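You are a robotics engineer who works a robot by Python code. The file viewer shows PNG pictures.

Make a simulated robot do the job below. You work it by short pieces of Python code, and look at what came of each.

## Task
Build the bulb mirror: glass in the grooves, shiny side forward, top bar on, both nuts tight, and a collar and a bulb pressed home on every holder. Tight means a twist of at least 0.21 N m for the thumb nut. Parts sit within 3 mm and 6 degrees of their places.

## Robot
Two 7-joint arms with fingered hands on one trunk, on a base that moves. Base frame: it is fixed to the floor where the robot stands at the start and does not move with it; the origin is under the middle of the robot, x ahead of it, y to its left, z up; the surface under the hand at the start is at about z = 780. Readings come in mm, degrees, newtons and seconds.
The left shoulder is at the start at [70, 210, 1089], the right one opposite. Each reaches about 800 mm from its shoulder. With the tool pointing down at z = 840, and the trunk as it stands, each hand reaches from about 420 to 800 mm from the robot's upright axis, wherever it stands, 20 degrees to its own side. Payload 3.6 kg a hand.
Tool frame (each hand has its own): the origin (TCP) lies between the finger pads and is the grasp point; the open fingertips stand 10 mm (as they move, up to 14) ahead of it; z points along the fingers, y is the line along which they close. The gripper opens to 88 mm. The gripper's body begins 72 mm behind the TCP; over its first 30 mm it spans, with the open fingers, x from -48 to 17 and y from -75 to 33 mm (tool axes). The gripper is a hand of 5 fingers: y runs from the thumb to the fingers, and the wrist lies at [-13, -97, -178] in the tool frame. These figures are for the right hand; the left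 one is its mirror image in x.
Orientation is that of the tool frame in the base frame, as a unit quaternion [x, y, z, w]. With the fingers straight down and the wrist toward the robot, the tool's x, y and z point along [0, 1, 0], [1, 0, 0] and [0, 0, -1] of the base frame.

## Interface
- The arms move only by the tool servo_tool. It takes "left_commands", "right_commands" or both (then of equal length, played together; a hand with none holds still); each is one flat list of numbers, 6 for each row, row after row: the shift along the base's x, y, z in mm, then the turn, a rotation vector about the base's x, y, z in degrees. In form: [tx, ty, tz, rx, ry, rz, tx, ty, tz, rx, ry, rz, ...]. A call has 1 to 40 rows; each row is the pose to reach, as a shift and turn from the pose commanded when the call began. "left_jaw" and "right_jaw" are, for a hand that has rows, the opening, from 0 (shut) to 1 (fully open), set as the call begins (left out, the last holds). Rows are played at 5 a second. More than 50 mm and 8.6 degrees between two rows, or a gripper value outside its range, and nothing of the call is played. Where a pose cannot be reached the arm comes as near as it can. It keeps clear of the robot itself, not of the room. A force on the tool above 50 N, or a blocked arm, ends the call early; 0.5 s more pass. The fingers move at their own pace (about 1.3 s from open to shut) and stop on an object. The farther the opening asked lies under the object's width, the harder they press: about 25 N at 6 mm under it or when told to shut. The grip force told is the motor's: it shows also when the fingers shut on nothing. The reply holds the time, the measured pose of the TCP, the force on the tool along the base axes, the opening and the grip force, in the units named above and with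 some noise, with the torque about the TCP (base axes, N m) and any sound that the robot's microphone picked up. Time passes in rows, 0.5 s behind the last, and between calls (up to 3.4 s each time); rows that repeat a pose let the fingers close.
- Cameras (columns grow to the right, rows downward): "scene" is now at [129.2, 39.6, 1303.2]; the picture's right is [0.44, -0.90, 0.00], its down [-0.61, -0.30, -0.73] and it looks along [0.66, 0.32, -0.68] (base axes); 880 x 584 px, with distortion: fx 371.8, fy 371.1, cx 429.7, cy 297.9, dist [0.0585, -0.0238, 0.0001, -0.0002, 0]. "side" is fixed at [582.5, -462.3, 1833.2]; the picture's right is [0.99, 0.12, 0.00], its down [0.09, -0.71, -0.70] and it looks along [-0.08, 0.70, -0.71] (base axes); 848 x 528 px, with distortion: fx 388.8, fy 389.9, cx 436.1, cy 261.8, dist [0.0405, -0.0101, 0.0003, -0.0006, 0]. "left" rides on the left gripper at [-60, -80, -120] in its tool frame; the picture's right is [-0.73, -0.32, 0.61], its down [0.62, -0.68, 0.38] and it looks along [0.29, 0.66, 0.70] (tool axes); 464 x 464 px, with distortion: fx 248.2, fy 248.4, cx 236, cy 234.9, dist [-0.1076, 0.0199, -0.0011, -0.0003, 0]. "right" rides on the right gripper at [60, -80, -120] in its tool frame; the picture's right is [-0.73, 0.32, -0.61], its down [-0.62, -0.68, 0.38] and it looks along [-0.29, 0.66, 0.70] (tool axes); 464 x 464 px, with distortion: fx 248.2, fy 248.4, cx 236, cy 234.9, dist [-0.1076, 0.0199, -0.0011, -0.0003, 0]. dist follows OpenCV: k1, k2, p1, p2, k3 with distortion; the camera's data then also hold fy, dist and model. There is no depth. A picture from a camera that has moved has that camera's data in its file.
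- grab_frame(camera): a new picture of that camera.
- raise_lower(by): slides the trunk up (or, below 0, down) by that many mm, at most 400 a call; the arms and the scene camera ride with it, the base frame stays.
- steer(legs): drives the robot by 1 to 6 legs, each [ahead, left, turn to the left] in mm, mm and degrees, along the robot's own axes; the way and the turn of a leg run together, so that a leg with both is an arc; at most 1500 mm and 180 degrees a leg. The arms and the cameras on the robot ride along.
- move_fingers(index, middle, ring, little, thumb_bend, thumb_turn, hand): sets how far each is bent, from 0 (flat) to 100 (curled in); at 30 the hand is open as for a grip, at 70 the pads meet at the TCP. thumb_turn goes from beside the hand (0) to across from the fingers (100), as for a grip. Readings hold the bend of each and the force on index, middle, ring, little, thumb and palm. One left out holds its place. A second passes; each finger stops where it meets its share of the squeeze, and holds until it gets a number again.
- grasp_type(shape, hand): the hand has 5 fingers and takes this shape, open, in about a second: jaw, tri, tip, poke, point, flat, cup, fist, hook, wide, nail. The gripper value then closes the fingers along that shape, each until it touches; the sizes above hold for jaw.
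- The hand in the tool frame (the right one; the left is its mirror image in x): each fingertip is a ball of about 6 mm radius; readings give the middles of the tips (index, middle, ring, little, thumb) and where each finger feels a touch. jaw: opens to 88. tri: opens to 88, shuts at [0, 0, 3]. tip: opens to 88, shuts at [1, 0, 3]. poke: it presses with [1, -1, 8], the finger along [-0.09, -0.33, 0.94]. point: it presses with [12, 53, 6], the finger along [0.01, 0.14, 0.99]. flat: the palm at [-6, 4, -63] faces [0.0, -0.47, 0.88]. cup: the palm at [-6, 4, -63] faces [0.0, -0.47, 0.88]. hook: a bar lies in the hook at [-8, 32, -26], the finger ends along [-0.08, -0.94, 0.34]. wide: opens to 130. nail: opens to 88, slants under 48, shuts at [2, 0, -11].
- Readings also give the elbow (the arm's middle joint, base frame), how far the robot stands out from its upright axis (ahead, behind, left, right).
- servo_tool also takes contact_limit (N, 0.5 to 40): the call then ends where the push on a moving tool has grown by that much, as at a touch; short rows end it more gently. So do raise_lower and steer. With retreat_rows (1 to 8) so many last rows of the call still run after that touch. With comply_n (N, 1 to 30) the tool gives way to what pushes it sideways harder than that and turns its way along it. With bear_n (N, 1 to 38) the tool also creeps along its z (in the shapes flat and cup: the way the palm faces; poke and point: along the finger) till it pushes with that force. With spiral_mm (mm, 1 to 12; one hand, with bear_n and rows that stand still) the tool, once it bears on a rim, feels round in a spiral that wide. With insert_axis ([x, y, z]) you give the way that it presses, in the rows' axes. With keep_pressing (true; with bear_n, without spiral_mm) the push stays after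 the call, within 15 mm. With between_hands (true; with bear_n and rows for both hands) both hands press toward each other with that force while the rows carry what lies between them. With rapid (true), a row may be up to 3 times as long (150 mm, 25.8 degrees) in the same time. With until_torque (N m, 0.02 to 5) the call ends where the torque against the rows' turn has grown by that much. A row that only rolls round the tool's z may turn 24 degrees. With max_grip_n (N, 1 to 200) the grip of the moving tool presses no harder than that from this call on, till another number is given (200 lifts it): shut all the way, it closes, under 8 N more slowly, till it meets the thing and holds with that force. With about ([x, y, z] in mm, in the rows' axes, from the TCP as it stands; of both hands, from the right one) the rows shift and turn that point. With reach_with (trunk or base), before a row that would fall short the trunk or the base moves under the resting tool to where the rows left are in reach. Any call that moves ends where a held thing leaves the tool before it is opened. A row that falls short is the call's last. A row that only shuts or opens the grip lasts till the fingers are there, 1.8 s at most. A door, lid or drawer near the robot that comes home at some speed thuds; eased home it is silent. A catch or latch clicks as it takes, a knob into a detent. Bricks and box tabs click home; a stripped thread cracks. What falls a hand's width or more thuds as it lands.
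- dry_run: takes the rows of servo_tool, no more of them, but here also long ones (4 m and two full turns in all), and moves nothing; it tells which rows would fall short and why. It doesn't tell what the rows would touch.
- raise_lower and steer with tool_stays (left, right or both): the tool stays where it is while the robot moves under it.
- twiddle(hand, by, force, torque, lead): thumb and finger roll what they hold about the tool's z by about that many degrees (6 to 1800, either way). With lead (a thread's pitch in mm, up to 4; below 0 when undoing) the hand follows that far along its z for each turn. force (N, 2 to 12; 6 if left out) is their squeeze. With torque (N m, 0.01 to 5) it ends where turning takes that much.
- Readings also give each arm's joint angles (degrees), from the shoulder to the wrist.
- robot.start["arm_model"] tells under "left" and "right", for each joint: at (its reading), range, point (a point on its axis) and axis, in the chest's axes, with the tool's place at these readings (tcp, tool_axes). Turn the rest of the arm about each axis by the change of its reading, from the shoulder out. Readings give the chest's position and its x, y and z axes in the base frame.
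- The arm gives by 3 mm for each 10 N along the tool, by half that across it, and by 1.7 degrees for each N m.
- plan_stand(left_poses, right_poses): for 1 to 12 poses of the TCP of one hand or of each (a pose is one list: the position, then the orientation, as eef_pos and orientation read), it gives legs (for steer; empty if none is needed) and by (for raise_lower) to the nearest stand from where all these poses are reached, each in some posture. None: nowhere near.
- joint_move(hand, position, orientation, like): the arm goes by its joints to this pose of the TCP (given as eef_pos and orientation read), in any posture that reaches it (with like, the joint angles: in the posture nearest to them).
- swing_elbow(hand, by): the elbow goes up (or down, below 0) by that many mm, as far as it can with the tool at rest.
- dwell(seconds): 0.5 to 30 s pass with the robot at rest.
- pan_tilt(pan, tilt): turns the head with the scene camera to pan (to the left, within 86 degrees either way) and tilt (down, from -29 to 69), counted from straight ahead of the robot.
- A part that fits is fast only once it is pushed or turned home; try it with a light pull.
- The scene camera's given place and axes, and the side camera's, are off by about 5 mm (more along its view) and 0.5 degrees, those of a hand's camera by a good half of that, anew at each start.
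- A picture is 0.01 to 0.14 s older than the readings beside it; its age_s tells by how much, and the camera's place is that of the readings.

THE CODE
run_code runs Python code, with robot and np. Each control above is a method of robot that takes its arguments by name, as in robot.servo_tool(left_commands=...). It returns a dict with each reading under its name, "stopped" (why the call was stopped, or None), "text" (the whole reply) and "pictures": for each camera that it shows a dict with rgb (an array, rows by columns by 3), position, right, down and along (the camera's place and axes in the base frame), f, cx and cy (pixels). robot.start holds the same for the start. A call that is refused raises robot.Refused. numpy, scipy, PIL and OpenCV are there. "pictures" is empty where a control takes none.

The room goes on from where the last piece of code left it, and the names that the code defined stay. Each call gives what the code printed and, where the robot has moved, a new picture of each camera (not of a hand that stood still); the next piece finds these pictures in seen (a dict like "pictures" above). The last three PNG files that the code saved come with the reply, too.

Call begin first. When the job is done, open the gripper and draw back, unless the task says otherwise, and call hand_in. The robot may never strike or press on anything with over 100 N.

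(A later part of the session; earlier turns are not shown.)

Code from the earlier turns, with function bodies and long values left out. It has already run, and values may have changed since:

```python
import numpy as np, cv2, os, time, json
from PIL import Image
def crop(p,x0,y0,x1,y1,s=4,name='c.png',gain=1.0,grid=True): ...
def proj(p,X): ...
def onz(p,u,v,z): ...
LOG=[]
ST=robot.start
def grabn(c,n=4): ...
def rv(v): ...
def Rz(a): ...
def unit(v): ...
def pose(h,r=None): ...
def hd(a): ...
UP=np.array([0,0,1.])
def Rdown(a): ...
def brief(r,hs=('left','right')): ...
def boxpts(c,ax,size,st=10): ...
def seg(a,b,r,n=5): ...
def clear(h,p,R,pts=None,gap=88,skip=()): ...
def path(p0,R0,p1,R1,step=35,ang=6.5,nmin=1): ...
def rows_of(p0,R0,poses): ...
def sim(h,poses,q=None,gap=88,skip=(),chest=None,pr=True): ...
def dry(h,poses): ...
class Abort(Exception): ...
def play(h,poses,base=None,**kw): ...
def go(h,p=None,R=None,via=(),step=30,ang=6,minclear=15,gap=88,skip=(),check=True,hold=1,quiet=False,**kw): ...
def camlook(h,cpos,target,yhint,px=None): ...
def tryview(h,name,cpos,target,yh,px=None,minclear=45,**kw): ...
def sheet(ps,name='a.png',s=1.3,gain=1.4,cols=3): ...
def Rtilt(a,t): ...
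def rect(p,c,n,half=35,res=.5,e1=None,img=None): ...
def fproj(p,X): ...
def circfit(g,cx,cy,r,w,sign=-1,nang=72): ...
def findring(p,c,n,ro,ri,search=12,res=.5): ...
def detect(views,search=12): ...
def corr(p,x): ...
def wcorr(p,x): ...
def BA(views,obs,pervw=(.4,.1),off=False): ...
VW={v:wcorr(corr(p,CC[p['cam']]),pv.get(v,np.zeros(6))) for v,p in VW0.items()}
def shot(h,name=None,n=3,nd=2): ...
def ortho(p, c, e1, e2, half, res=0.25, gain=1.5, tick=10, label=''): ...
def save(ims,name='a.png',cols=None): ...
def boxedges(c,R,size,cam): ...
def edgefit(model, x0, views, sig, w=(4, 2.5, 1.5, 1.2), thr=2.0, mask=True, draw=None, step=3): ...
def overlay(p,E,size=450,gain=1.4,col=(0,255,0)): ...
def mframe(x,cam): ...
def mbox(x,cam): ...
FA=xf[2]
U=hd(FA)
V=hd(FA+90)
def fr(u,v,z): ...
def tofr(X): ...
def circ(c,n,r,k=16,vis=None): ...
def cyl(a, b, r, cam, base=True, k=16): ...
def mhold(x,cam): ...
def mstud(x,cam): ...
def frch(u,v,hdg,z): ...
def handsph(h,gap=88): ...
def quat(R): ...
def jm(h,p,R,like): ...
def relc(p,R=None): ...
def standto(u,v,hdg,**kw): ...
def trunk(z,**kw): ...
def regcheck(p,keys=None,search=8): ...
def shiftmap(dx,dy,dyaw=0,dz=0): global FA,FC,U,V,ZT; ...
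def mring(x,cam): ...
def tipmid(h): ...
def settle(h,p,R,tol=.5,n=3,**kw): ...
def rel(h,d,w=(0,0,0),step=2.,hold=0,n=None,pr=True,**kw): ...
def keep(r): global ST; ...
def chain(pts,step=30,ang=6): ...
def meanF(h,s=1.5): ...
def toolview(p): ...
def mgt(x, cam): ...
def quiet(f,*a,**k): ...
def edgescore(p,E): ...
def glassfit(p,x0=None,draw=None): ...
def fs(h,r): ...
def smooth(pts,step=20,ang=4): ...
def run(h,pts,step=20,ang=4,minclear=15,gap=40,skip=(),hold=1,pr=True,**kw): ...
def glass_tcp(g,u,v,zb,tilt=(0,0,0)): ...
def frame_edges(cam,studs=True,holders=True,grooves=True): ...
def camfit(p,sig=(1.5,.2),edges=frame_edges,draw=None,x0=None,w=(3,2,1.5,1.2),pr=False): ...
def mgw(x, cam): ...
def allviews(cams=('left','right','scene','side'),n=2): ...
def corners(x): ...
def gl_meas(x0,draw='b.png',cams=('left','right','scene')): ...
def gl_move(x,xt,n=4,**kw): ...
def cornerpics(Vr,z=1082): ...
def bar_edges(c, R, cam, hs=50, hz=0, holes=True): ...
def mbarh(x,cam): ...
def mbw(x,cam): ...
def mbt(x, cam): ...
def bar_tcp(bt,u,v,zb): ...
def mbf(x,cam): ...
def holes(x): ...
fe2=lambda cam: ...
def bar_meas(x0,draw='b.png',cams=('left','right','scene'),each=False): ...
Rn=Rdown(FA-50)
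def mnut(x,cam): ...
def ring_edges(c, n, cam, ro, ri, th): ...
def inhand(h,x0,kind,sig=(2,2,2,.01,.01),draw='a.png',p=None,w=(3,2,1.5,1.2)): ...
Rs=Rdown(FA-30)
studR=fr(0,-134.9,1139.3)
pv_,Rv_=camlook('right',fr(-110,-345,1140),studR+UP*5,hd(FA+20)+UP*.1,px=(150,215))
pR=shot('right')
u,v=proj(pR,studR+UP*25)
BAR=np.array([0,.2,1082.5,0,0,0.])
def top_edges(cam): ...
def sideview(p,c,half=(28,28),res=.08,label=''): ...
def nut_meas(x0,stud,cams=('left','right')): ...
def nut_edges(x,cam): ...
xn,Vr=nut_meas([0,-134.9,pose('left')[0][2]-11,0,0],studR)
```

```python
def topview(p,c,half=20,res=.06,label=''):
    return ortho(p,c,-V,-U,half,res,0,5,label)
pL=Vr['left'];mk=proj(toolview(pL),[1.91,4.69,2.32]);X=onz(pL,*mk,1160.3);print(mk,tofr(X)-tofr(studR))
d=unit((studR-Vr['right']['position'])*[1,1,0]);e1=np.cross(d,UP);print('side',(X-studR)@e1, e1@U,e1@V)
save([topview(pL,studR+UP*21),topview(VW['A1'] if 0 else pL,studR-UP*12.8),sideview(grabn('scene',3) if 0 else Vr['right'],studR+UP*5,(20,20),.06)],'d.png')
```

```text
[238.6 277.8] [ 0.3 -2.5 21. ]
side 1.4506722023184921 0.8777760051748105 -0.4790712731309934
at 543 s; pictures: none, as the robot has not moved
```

View /workdir/runs/start0/d.png

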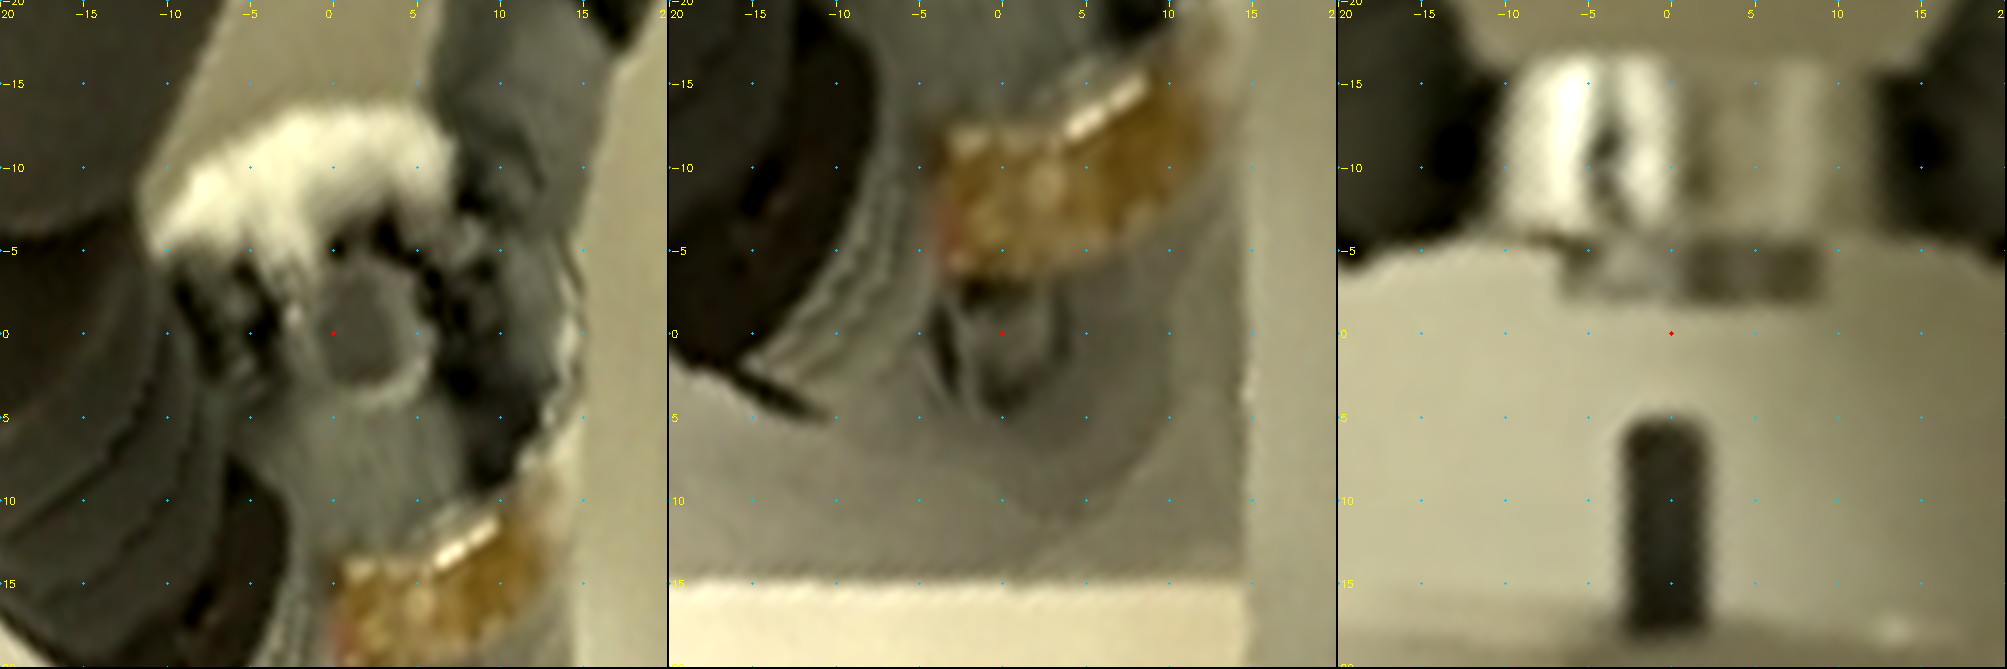

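```python
def save(ims,name='a.png',cols=None):
    cols=cols or len(ims);H=max(i.shape[0] for i in ims);W=max(i.shape[1] for i in ims)
    ims=[np.pad(i,((0,H-i.shape[0]+2),(0,W-i.shape[1]+2),(0,0))) for i in ims]
    while len(ims)%cols: ims.append(ims[0]*0)
    im=np.vstack([np.hstack(ims[i:i+cols]) for i in range(0,len(ims),cols)])
    if max(im.shape[:2])>1900: s=1900/max(im.shape[:2]);im=cv2.resize(im,None,fx=s,fy=s,interpolation=cv2.INTER_AREA)
    Image.fromarray(im).save(name)
def nut_look(stud,ztop,name='a.png',side='right'):
    Vs=allviews(('left',side),3);Vr={c:camfit(p,(1.5,.2),edges=top_edges,w=(3,2,1.5,1.2))[0] for c,p in Vs.items()}
    X=onz(Vr['left'],*mk,ztop);print('mark off',(tofr(X)-tofr(stud)).round(2).tolist())
    save([topview(Vr['left'],stud*[1,1,0]+UP*ztop,20,.08),sideview(Vr[side],stud,(24,24),.08)],name);return Vr
rel('left',V*2.3-U*.3-UP*4.5,n=4,hold=3,pr=False)
Vr=nut_look(studR,1155.8)
```

```text
mark off [0.34, 0.23, 16.5]
at 545 s; pictures: scene, left, side, a.png
```

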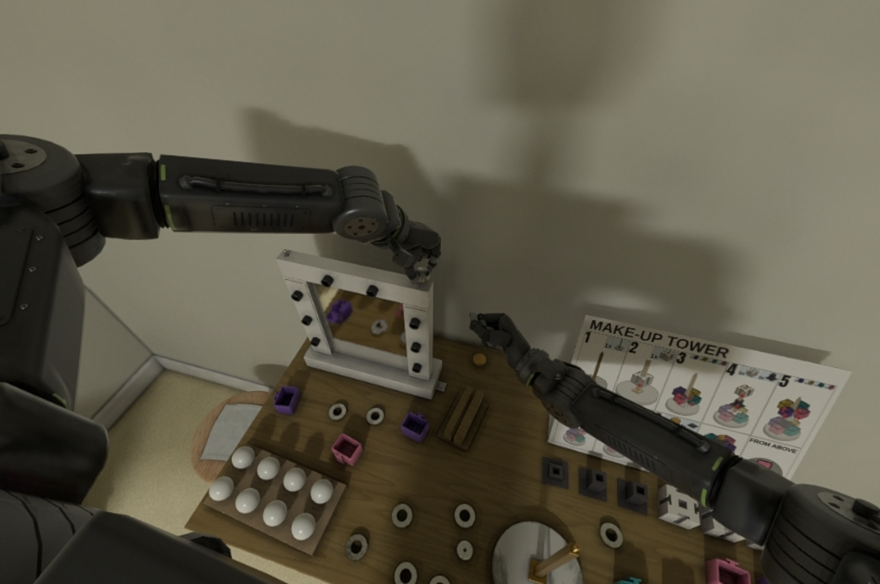

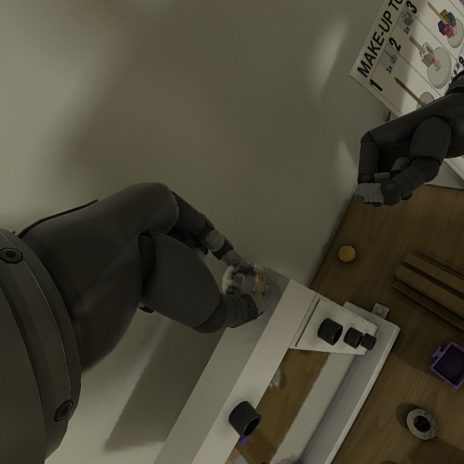

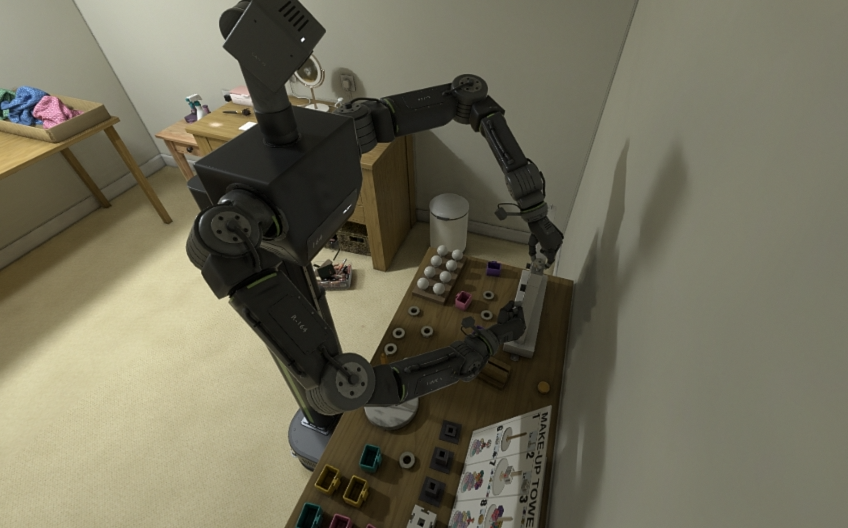

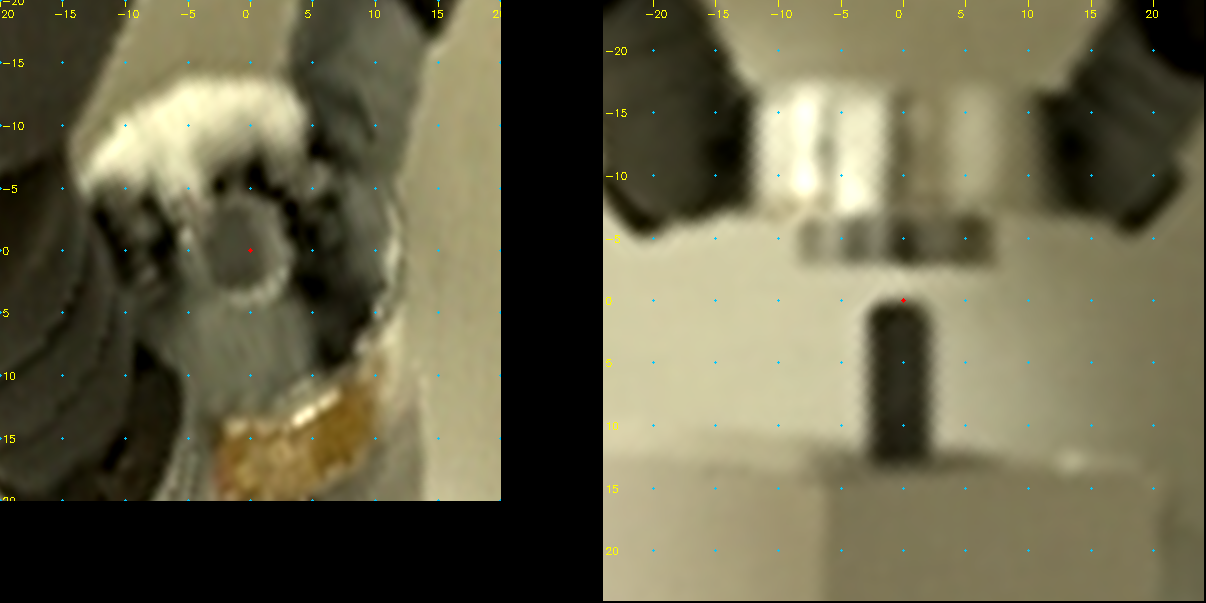

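```python
z0=pose('left')[0][2]
r=rel('left',[0,0,-13],step=.6,contact_limit=2.2);dz=pose('left')[0][2]-z0;print(dz,meanF('left',1));fs('left',r)
Vr=nut_look(studR,1156.1+dz)
```

```text
t=549 stop=stopped in row 21 (left hand): the force on the tool changed by as much as was asked; the commanded pose now lies on the row's line, as far along as the tool got
 L p=[ 752.2  234.8 1141.7] y=[0.748, -0.664, 0.002] z=[0.005, 0.002, -1.0] F=[-2.3, 0.5, 0.0] T=[-0.01, -0.01, -0.01] gap=21.4 gf=9.8 ff=[8.3, 0.1, 0.0, 0.1, 9.4, 0.0]
    q=[95, 53, -111, 103, 67, -40, 35] elb=[538, 544, 1409]
-12.0 [-2.  -0.5 -0. ]
549.4 tips [[-0.7, 15.8, 3.4], [7.2, -2.6, -49.6], [-0.5, -18.5, 2.1]] ff [8.3, 0.1, 0.0, 0.1, 9.4, 0.0] gf 9.8 [60.0, 100.0, 100.0, 100.0, 60.0, 100.0] tip
mark off [0.39, -0.91, 4.8]
at 550 s; pictures: scene, left, side, a.png
```

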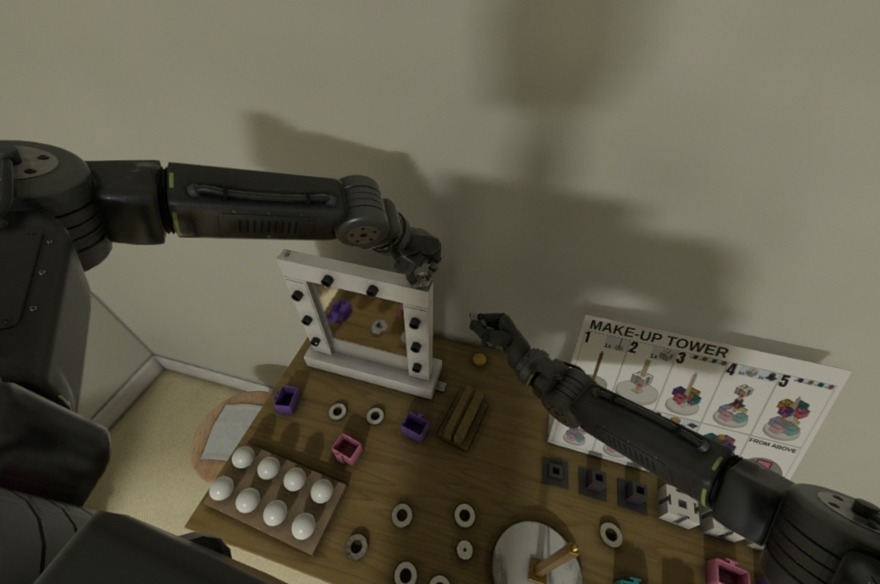

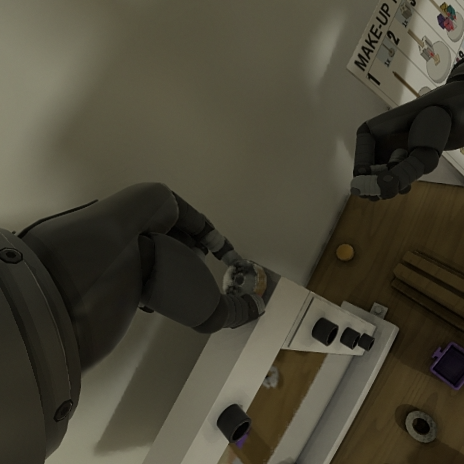

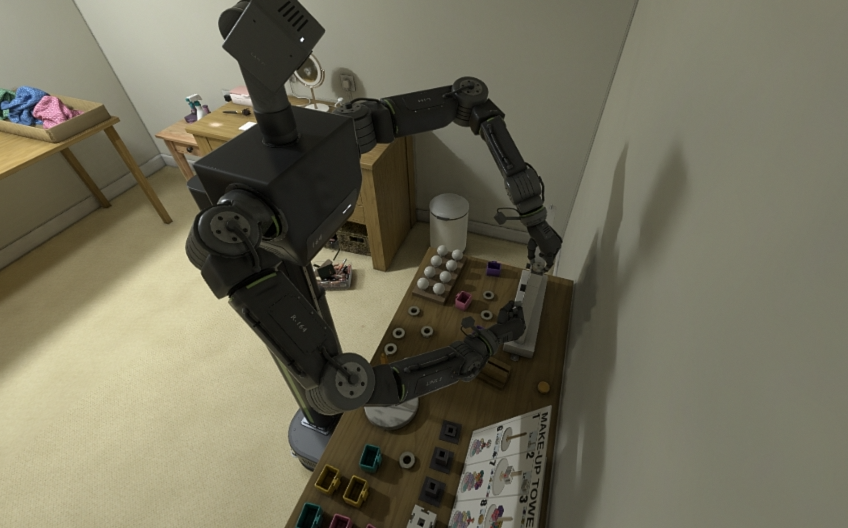

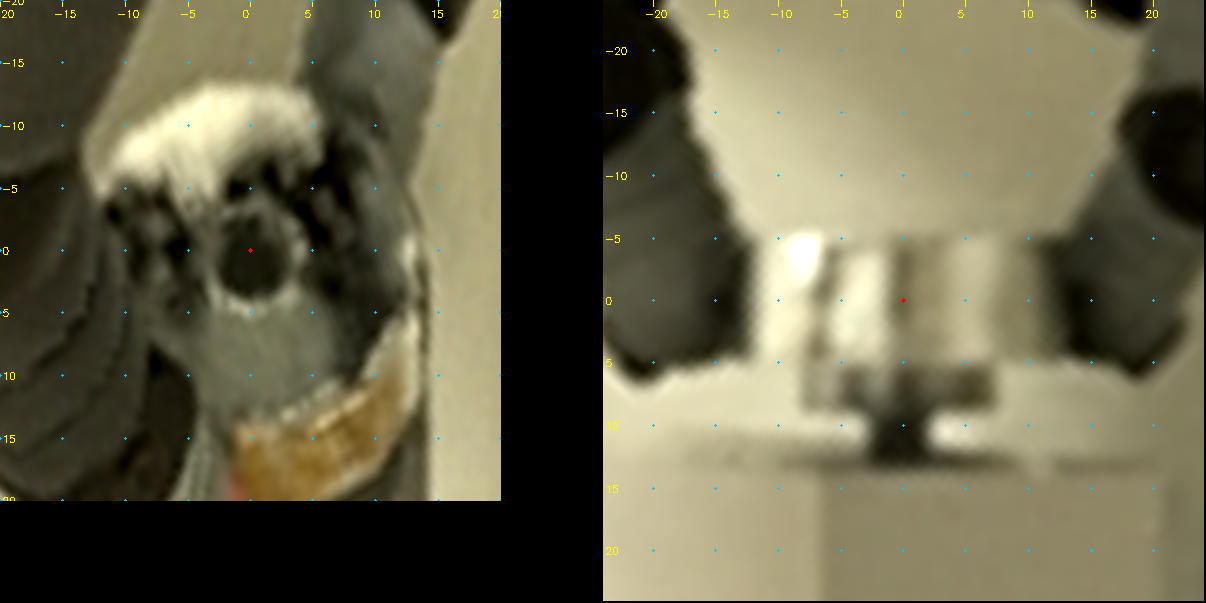

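```python
rel('left',[-.8,0,0],n=1,hold=2,pr=False);print(meanF('left',1))
z0=pose('left')[0][2]
r=rel('left',[0,0,-5],step=.4,contact_limit=2.5);dz=pose('left')[0][2]-z0;print(dz,meanF('left',1));fs('left',r)
Vr=nut_look(studR,1144.3+dz)
```

```text
[ 0.2  0.3 -0.5]
t=554 stop=stopped in row 8 (left hand): the force on the tool changed by as much as was asked; the commanded pose now lies on the row's line, as far along as the tool got
 L p=[ 752.   234.8 1141.5] y=[0.748, -0.664, 0.002] z=[0.005, 0.002, -1.0] F=[-0.9, -0.7, 0.6] T=[-0.03, -0.05, -0.01] gap=21.5 gf=9.8 ff=[9.2, 0.0, 0.0, 0.0, 9.2, 0.1]
    q=[95, 53, -111, 103, 67, -40, 35] elb=[534, 543, 1408]
-0.2999999999999545 [ 0.1 -1.3  0.4]
554.2 tips [[0.9, 17.1, 3.2], [7.2, -2.6, -49.6], [0.5, -17.8, 2.2]] ff [9.2, 0.0, 0.0, 0.0, 9.2, 0.1] gf 9.8 [60.0, 100.0, 100.0, 100.0, 60.0, 100.0] tip
mark off [-0.08, -1.07, 4.7]
at 555 s; pictures: scene, side, a.png
```

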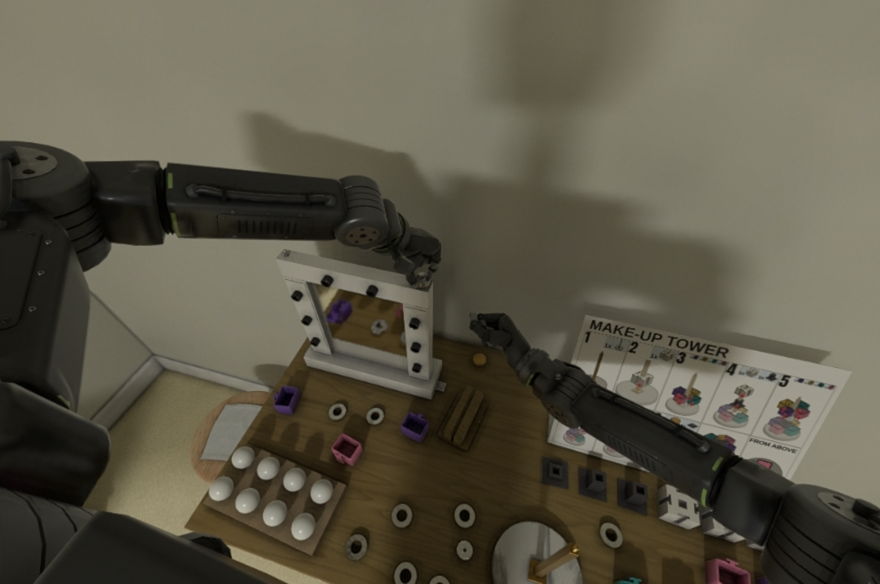

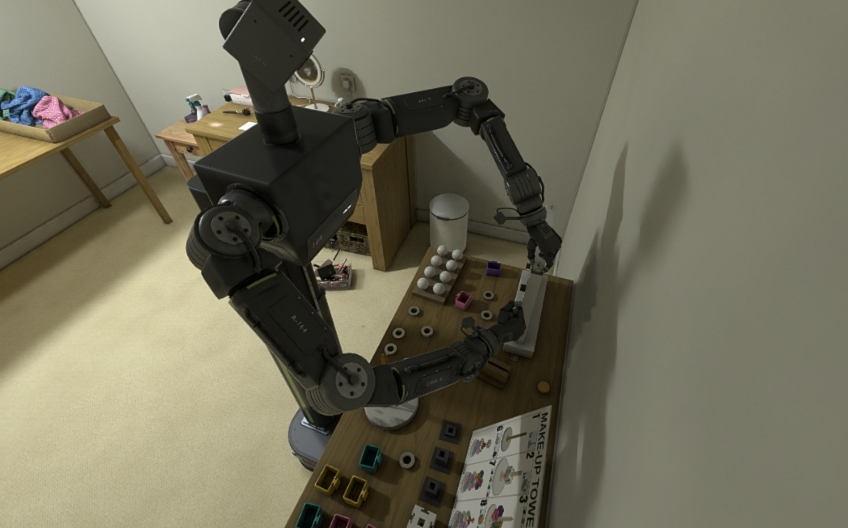

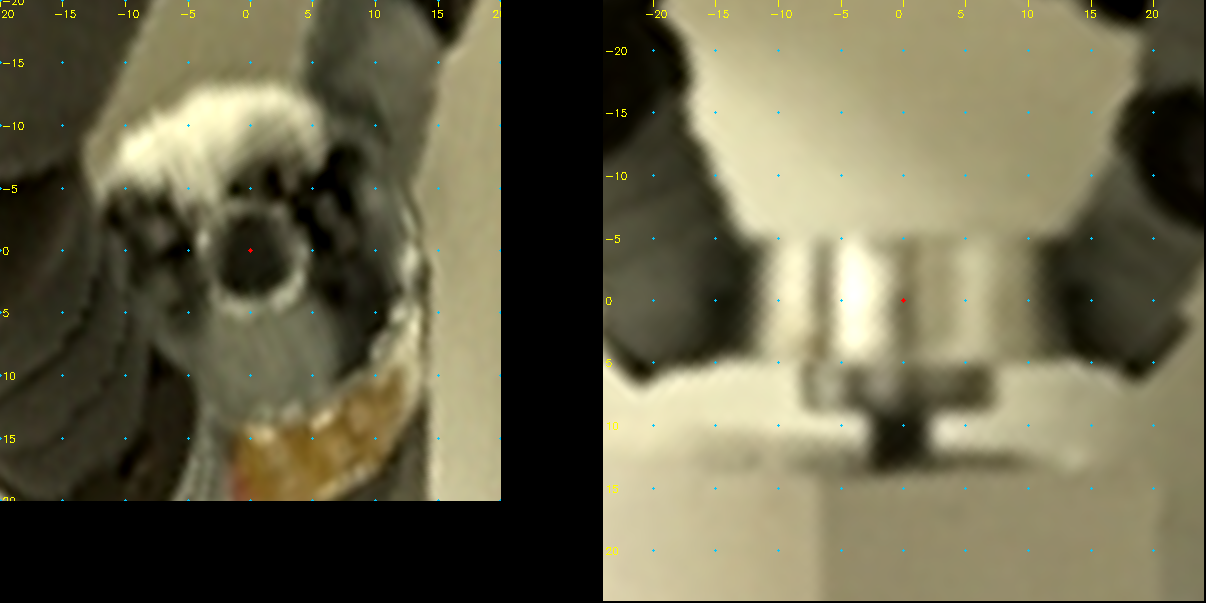

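```python
r=robot.twiddle(hand='left',by=360,force=6,torque=0.12,lead=1.0);print(r['text']);keep(r)
Vr=nut_look(studR,1143.3)
```

```text
t: 579.6
left_eef_pos: [751.7, 235.5, 1140.8]
left_orientation: [0.912, 0.41, 0.003, 0.0]
left_contact_force: [0.9, 0.2, 0.4]
left_ft_torque: [-0.01, -0.03, 0.01]
left_finger_gap: 30.5
left_gripper_force: 0.1
left_shape: tip
left_bend: [55.0, 95.0, 98.0, 99.0, 56.0, 100.0]
left_finger forces: [0.0, 0.1, 0.0, 0.0, 0.0, 0.0]
left_fingertips: [[-0.1, 22.0, 3.0], [7.2, -1.8, -43.1], [20.8, -5.5, -49.8], [30.7, -5.7, -54.0], [1.3, -23.7, 3.0]]
left_joint angles: [94.6, 53.5, -110.7, 103.3, 66.9, -40.0, 35.3]
left_elbow: [536.1, 546.5, 1408.8]
right_eef_pos: [697.5, 159.2, 1081.8]
right_orientation: [0.515, 0.52, 0.531, -0.428]
right_contact_force: [0.0, -0.2, -0.7]
right_ft_torque: [0.01, 0.02, -0.04]
right_finger_gap: 0.0
right_gripper_force: 0.1
right_shape: fist
right_bend: [100.0, 100.0, 100.0, 100.0, 86.0, 85.0]
right_finger forces: [0.0, 0.0, 0.0, 0.0, 0.0, 0.0]
right_fingertips: [[5.3, -3.7, -48.0], [-8.3, -6.1, -48.1], [-21.5, -8.1, -52.8], [-30.7, -8.1, -55.7], [15.9, 15.1, -17.1]]
right_joint angles: [50.0, 19.6, -90.3, 68.7, 44.8, 26.4, 93.9]
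right_elbow: [373.7, -161.3, 1209.6]
trunk travel left (down, up): [-937.0, 3.0]
robot x, y, heading: [156.7, 190.1, -15.0]
stands out: [605.0, 267.0, 515.0, 351.0]
chest position: [162.9, 191.4, 1400.8]
chest axes: [[0.9669, -0.2551, -0.0031], [0.2551, 0.9669, -0.0008], [0.0032, 0.0, 1.0]]
head pan, tilt: [19.9, 48.1]
fingers rolled: 360.0
strokes: 12
  >> fingers rolled: 360.0
  >> strokes: 12
mark off [-0.67, -0.34, 4.0]
at 580 s; pictures: scene, left, side, a.png
```

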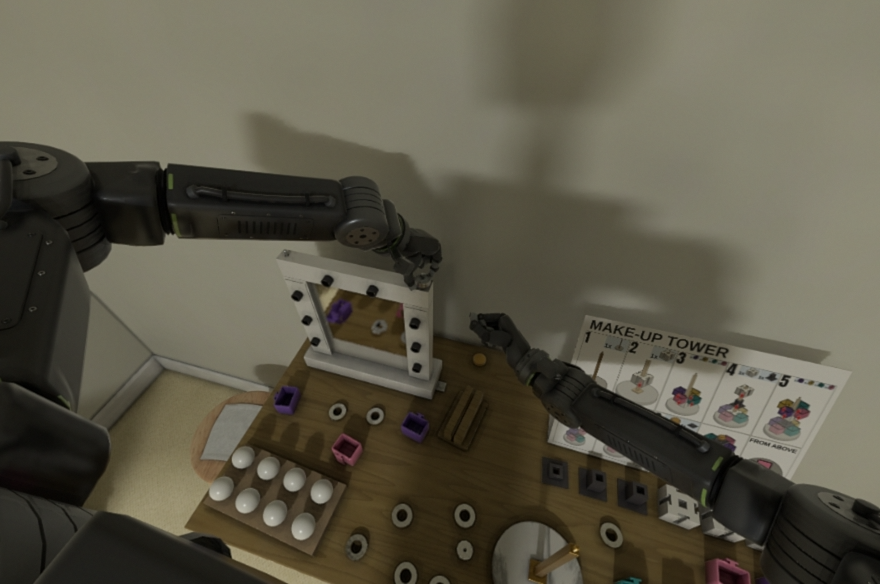

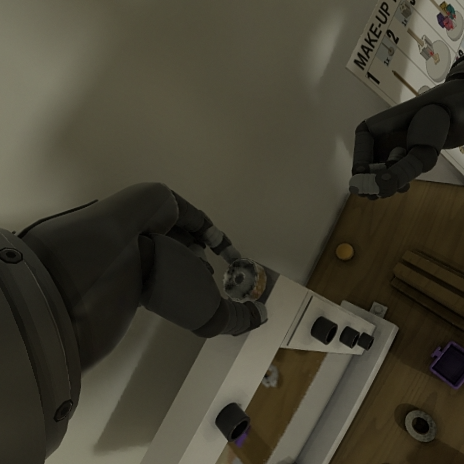

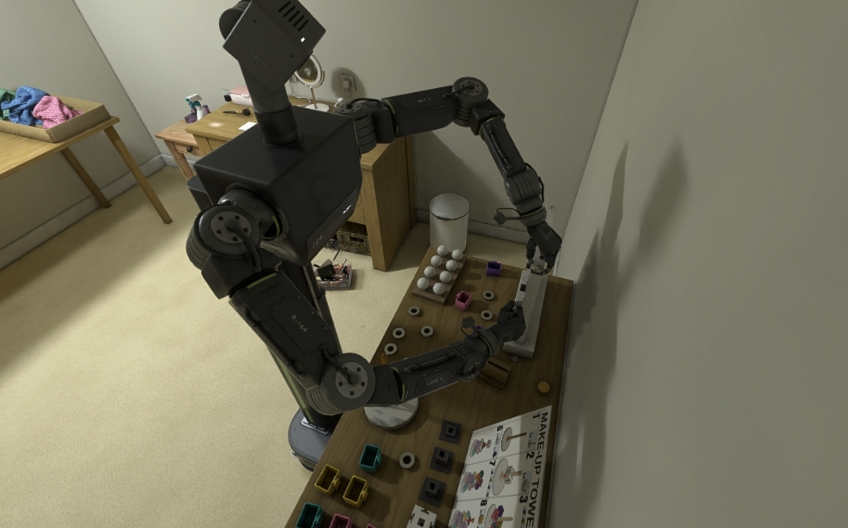

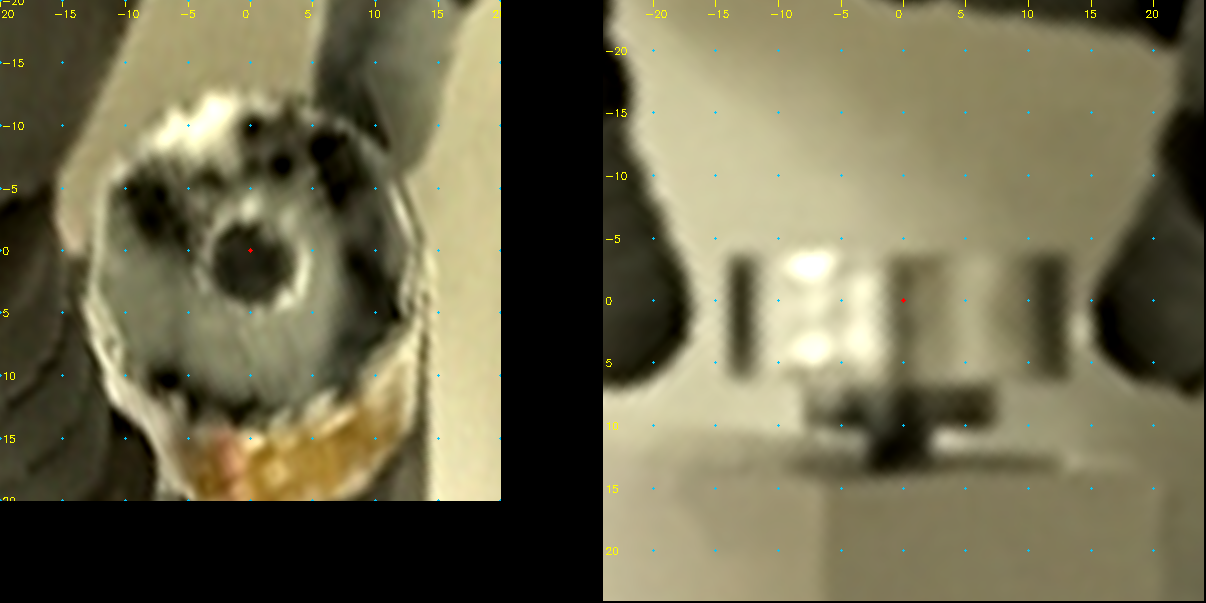

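```python
rel('left',[0,0,-.6],n=1,hold=1,pr=False)
r=keep(robot.twiddle(hand='left',by=900,force=7,torque=0.12,lead=1.5));brief(r,('left',))
Vr=nut_look(studR,1140.5)
```

```text
>> fingers rolled: 811.0
  >> strokes: 23
t=642 stop=the twist at the wrist rose to the torque asked for
 L p=[ 751.5  234.6 1136.6] y=[-0.052, -0.999, 0.0] z=[-0.002, 0.0, -1.0] F=[0.1, -1.0, -0.1] T=[0.0, -0.02, 0.0] gap=29.3 gf=0.0 ff=[0.1, 0.0, 0.0, 0.0, 0.0, 0.0]
    q=[83, 48, -94, 80, 118, -56, -58] elb=[550, 523, 1373]
mark off [-2.83, -0.59, 1.2]
at 642 s; pictures: scene, left, side, a.png
```

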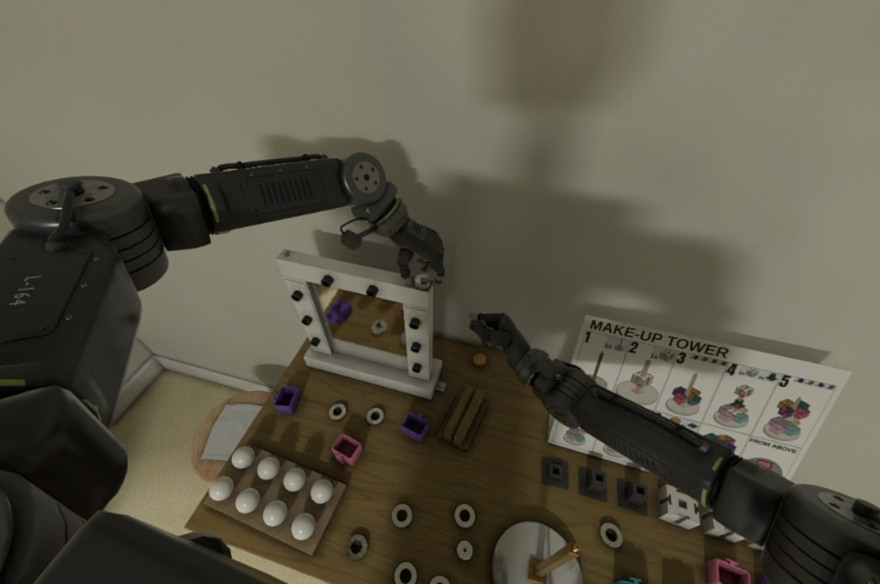

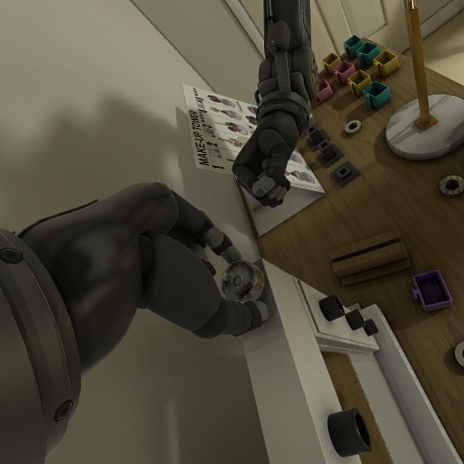

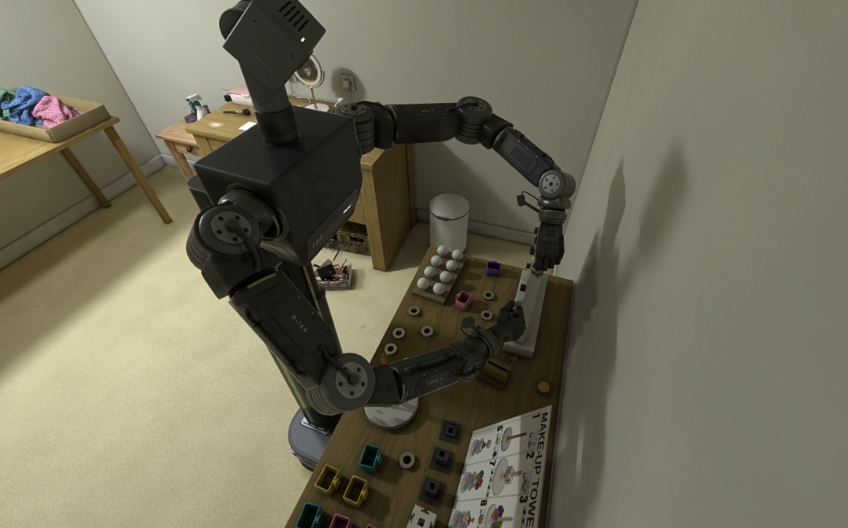

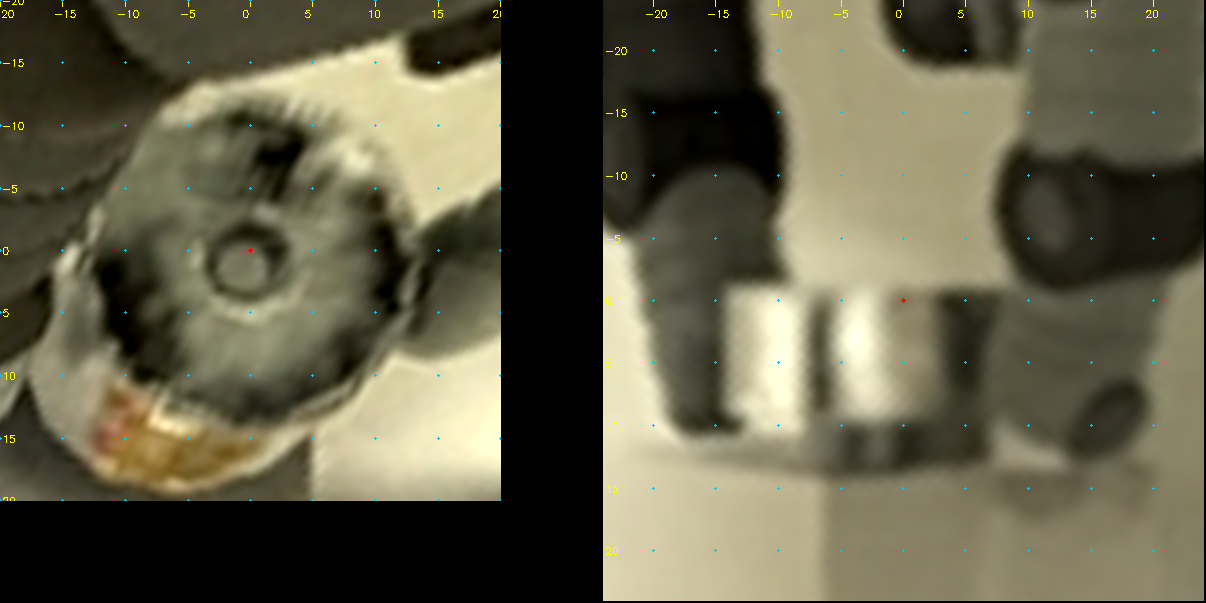

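```python
def meanT(h,n=5):
    rs=[robot.dwell(seconds=.5) for _ in range(n)];keep(rs[-1])
    return np.mean([r[h+'_ft_torque'] for r in rs],0),np.mean([r[h+'_mean force'] for r in rs],0)
def tighten(h,target=.30,maxdeg=75,T0=0.):
    tot=0;tz=0
    while tot<maxdeg:
        st=4 if tz<target*.6 else 2
        rel(h,[0,0,-st/360*1.5],[0,0,-st],n=2,hold=1,pr=False);tot+=st
        T,Fm=meanT(h,3);tz=T[2]-T0
        if tz>target*.8: T2,Fm=meanT(h,5);tz=(T[2]*3+T2[2]*5)/8-T0
        t=ST[h+'_fingertips'];print(tot,'Tz %.3f'%tz,Fm,t[0],t[4],ST[h+'_finger forces'][0],ST['stopped'])
        if tz>=target or abs(t[0][0]-t[4][0])>13 or np.linalg.norm(Fm)>12: break
    return tz
rel('left',[0,0,1.5],n=1,hold=2,left_jaw=.47,pr=False)
go('left',studR*[1,1,0]+UP*1138.2,Rdown(FA-15),ang=5,check=False,hold=2,quiet=True)
p0,R0=pose('left');x=inhand('left',[0,0,p0[2]-1140.5,0,0],'n',sig=(3,3,.3,.01,.01));print(p0,studR)
T0,F0=meanT('left',8);print(T0.round(3).tolist(),F0)
```

```text
edgefit n [51] med 0.29 x [-0.04, -1.6, -0.85, -0.0, -0.0]
[ 752.8  233.6 1138.4] [ 752.5  234.3 1139.3]
[0.012, -0.014, 0.001] [0.1 0.1 0.1]
at 650 s; pictures: scene, left, side, a.png
```

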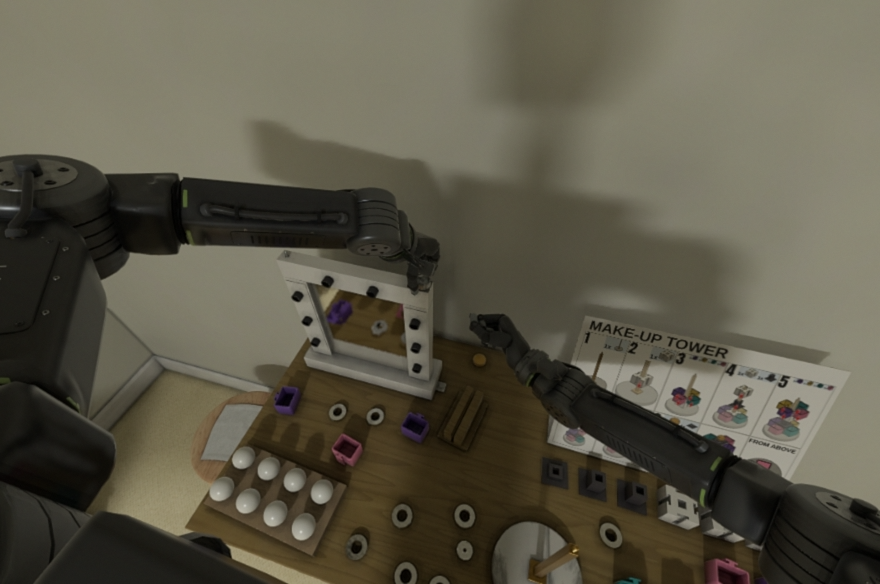

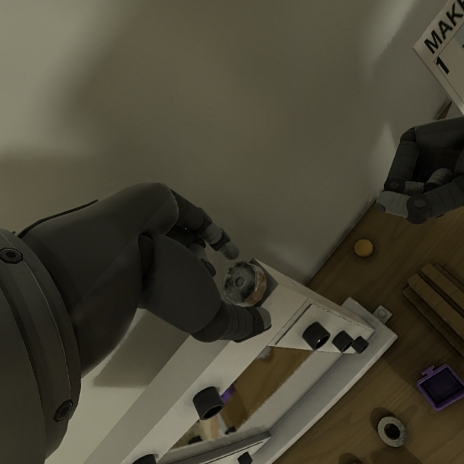

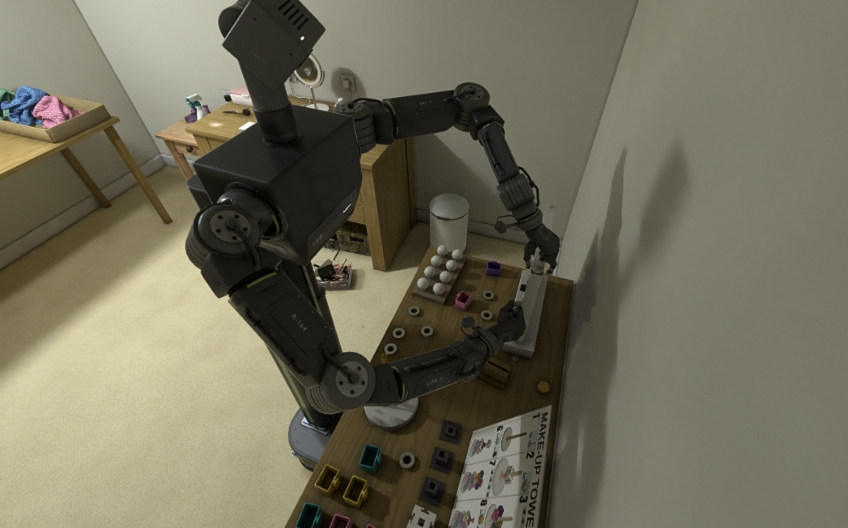

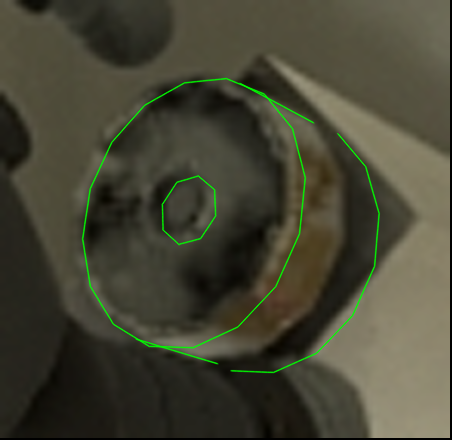

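```python
rel('left',R0@[-.2,-1.7,0],n=2,hold=1,pr=False)
r=rel('left',[0,0,0],n=1,hold=6,left_jaw=0,max_grip_n=200);fs('left',r)
print(meanT('left',4))
tz=tighten('left',.30,64)
```

```text
t=653 stop=None
 L p=[ 750.7  232.9 1139. ] y=[0.892, -0.453, -0.002] z=[-0.001, 0.002, -1.0] F=[1.3, -1.1, -0.1] T=[-0.03, -0.05, 0.0] gap=16.0 gf=24.9 ff=[25.3, 0.1, 0.0, 0.0, 23.4, 0.0]
    q=[90, 52, -106, 106, 54, -50, 58] elb=[540, 542, 1399]
653.3 tips [[-0.2, 16.8, 3.9], [7.4, -2.1, -49.1], [-1.3, -15.5, 2.9]] ff [25.3, 0.1, 0.0, 0.0, 23.4, 0.0] gf 24.9 [59.0, 100.0, 100.0, 100.0, 61.0, 100.0] tip
(array([-0. , -0.1, -0. ]), array([ 1.8, -0.6,  0. ]))
4 Tz 0.080 [ 1.8 -0.1  0.2] [-0.2, 16.8, 3.9] [-2.2, -15.9, 2.4] 25.6 None
8 Tz 0.170 [ 0.9 -0.3  0.2] [-0.2, 16.8, 3.9] [-0.4, -15.7, 1.3] 26.1 None
12 Tz 0.193 [ 0.2  1.1 -0.1] [-0.2, 16.8, 3.9] [-0.4, -15.7, 1.3] 25.3 None
14 Tz 0.177 [ 0.7 -0.8 -0.1] [-0.2, 16.8, 3.9] [-0.4, -15.7, 1.3] 25.9 None
18 Tz 0.210 [ 0.4 -1.3  0.1] [-0.2, 16.8, 3.9] [-0.4, -15.7, 1.3] 26.0 None
20 Tz 0.210 [-0.7  0.8 -0.1] [-0.2, 16.8, 3.9] [-0.4, -15.7, 1.3] 24.9 None
22 Tz 0.223 [ 0.1  0.5 -0.4] [-0.2, 16.8, 3.9] [1.0, -17.0, 1.4] 24.7 None
24 Tz 0.067 [-4.  -2.4  0.1] [-1.1, 13.0, 4.5] [1.1, -16.9, 2.8] 22.6 None
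28 Tz -0.067 [-1.5 -4.4 -1.7] [1.0, 14.1, 3.2] [-0.8, -17.3, 2.4] 24.8 None
32 Tz 0.013 [-1.8 -2.2  0.1] [1.0, 14.1, 3.2] [-2.0, -16.6, 2.3] 23.4 None
36 Tz 0.117 [-2.4 -2.  -0.1] [1.0, 14.1, 3.2] [-2.0, -16.6, 2.3] 22.3 None
40 Tz 0.183 [-4.9 -1.9 -1.4] [1.0, 14.1, 3.2] [-2.5, -16.7, 2.1] 22.3 None
42 Tz 0.223 [-7. -2. -0.] [1.0, 14.1, 3.2] [-2.5, -16.7, 2.1] 22.8 None
44 Tz 0.144 [-10.9  -5.3  -0.2] [-1.5, 5.3, 1.8] [-7.6, 2.7, -3.7] 29.2 None
at 693 s; pictures: scene, right, left, side
```

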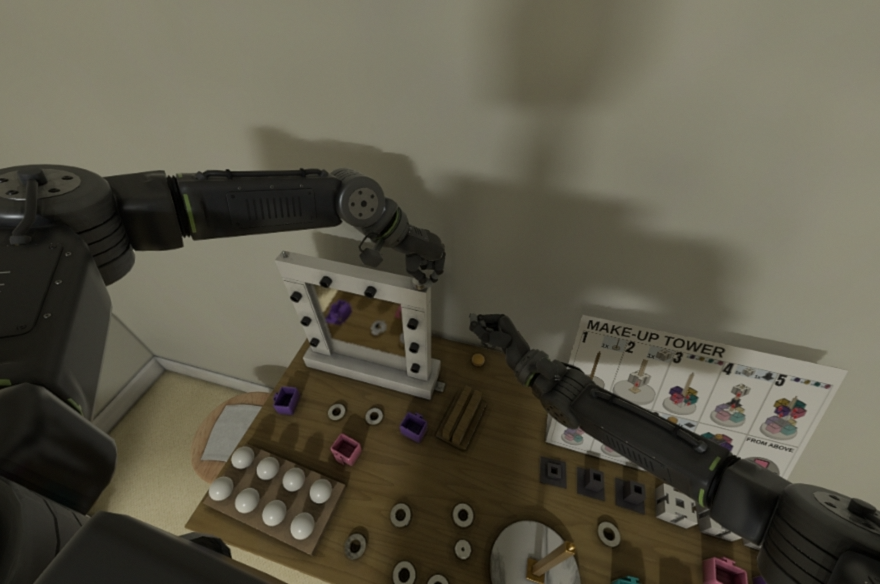

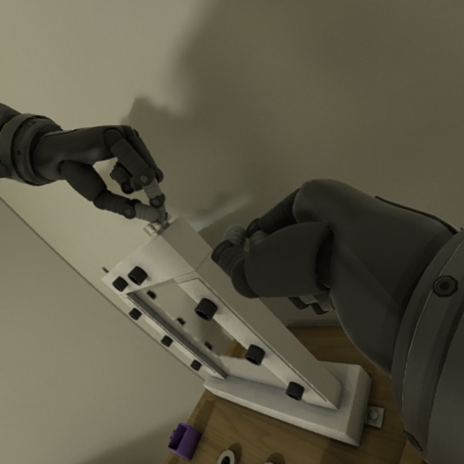

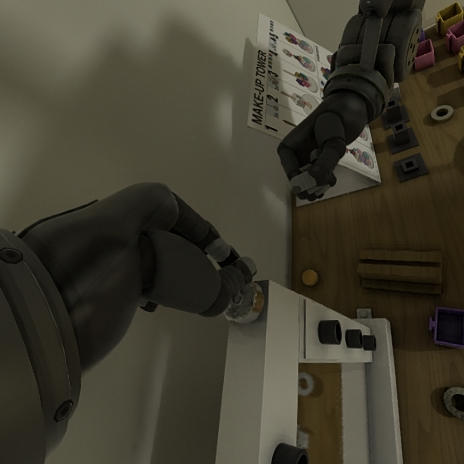

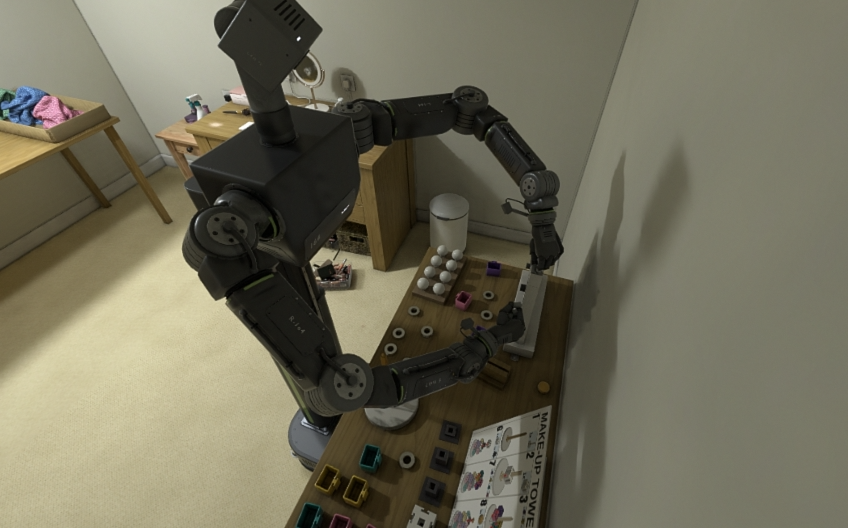

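```python
r=rel('left',[0,0,1],n=1,hold=5,left_jaw=.55);fs('left',r)
r=rel('left',[0,0,25],step=5,hold=2)
Vr=nut_look(studR,1140.5)
print([ (l.get('t'),l.get('left_touch')) for l in LOG[-60:] if l.get('left_touch')][::3])
```

```text
t=696 stop=None
 L p=[ 749.7  235.6 1139.8] y=[0.331, -0.944, -0.004] z=[-0.001, 0.004, -1.0] F=[0.0, -0.7, -0.2] T=[0.02, 0.03, -0.02] gap=50.4 gf=0.1 ff=[0.0, 0.1, 0.1, 0.1, 0.1, 0.0]
    q=[88, 53, -102, 92, 102, -41, -24] elb=[537, 545, 1391]
696.0 tips [[0.0, 30.1, 3.0], [6.7, -3.2, -41.6], [0.1, -31.0, 2.8]] ff [0.0, 0.1, 0.1, 0.1, 0.1, 0.0] gf 0.1 [48.0, 93.0, 95.0, 96.0, 45.0, 100.0] tip
t=698 stop=None
 L p=[ 750.1  236.2 1165.6] y=[0.333, -0.943, -0.004] z=[-0.001, 0.004, -1.0] F=[-0.7, 0.5, 0.0] T=[0.0, -0.01, -0.01] gap=50.4 gf=0.2 ff=[0.0, 0.1, 0.1, 0.0, 0.0, 0.1]
    q=[90, 54, -100, 93, 103, -44, -23] elb=[537, 546, 1398]
mark off [19.63, -10.1, 1.2]
[(519.4, [[0.3, 13.8, 2.8], None, None, None, [-0.1, -13.5, 1.7]]), (532.0, [[-0.2, 13.1, 3.4], None, None, None, [-0.1, -14.0, 2.2]]), (542.4, [[0.3, 14.2, 3.2], None, None, None, [0.2, -12.9, 3.0]]), (549.4, [[-0.1, 12.8, 3.4], None, None, None, [0.1, -14.1, 2.5]]), (552.2, [[0.2, 12.8, 2.7], None, None, None, [0.4, -14.1, 2.8]]), (653.3, [[-0.1, 13.8, 4.0], None, None, None, [0.6, -13.1, 2.4]]), (657.8, [[0.2, 13.8, 3.9], None, None, None, [-1.0, -13.4, 1.4]]), (661.4, [[-0.1, 13.7, 4.3], None, None, None, [-0.1, -13.2, 2.5]]), (665.3, [[-0.7, 14.2, 4.5], None, None, None, [-1.5, -12.9, 2.3]]), (669.1, [[-0.6, 13.7, 4.4], None, None, None, [0.1, -13.0, 0.9]]), (673.0, [[0.1, 13.9, 3.8], None, None, None, [0.7, -13.1, 1.1]]), (676.4, [[-0.9, 12.0, 3.1], None, None, None, [0.1, -13.6, 1.5]]), (680.3, [[1.2, 12.0, 2.3], None, None, None, [-0.8, -14.1, 1.9]]), (683.7, [[-0.1, 12.1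, 2.5], None, None, None, [-1.7, -14.0, 1.9]]), (687.6, [[1.1, 11.9, 3.0], None, None, None, [-1.3, -14.7, 1.5]]), (692.6, [[-1.9, 3.1, 1.1], None, None, None, None])]
at 698 s; pictures: scene, right, left, side, a.png
```

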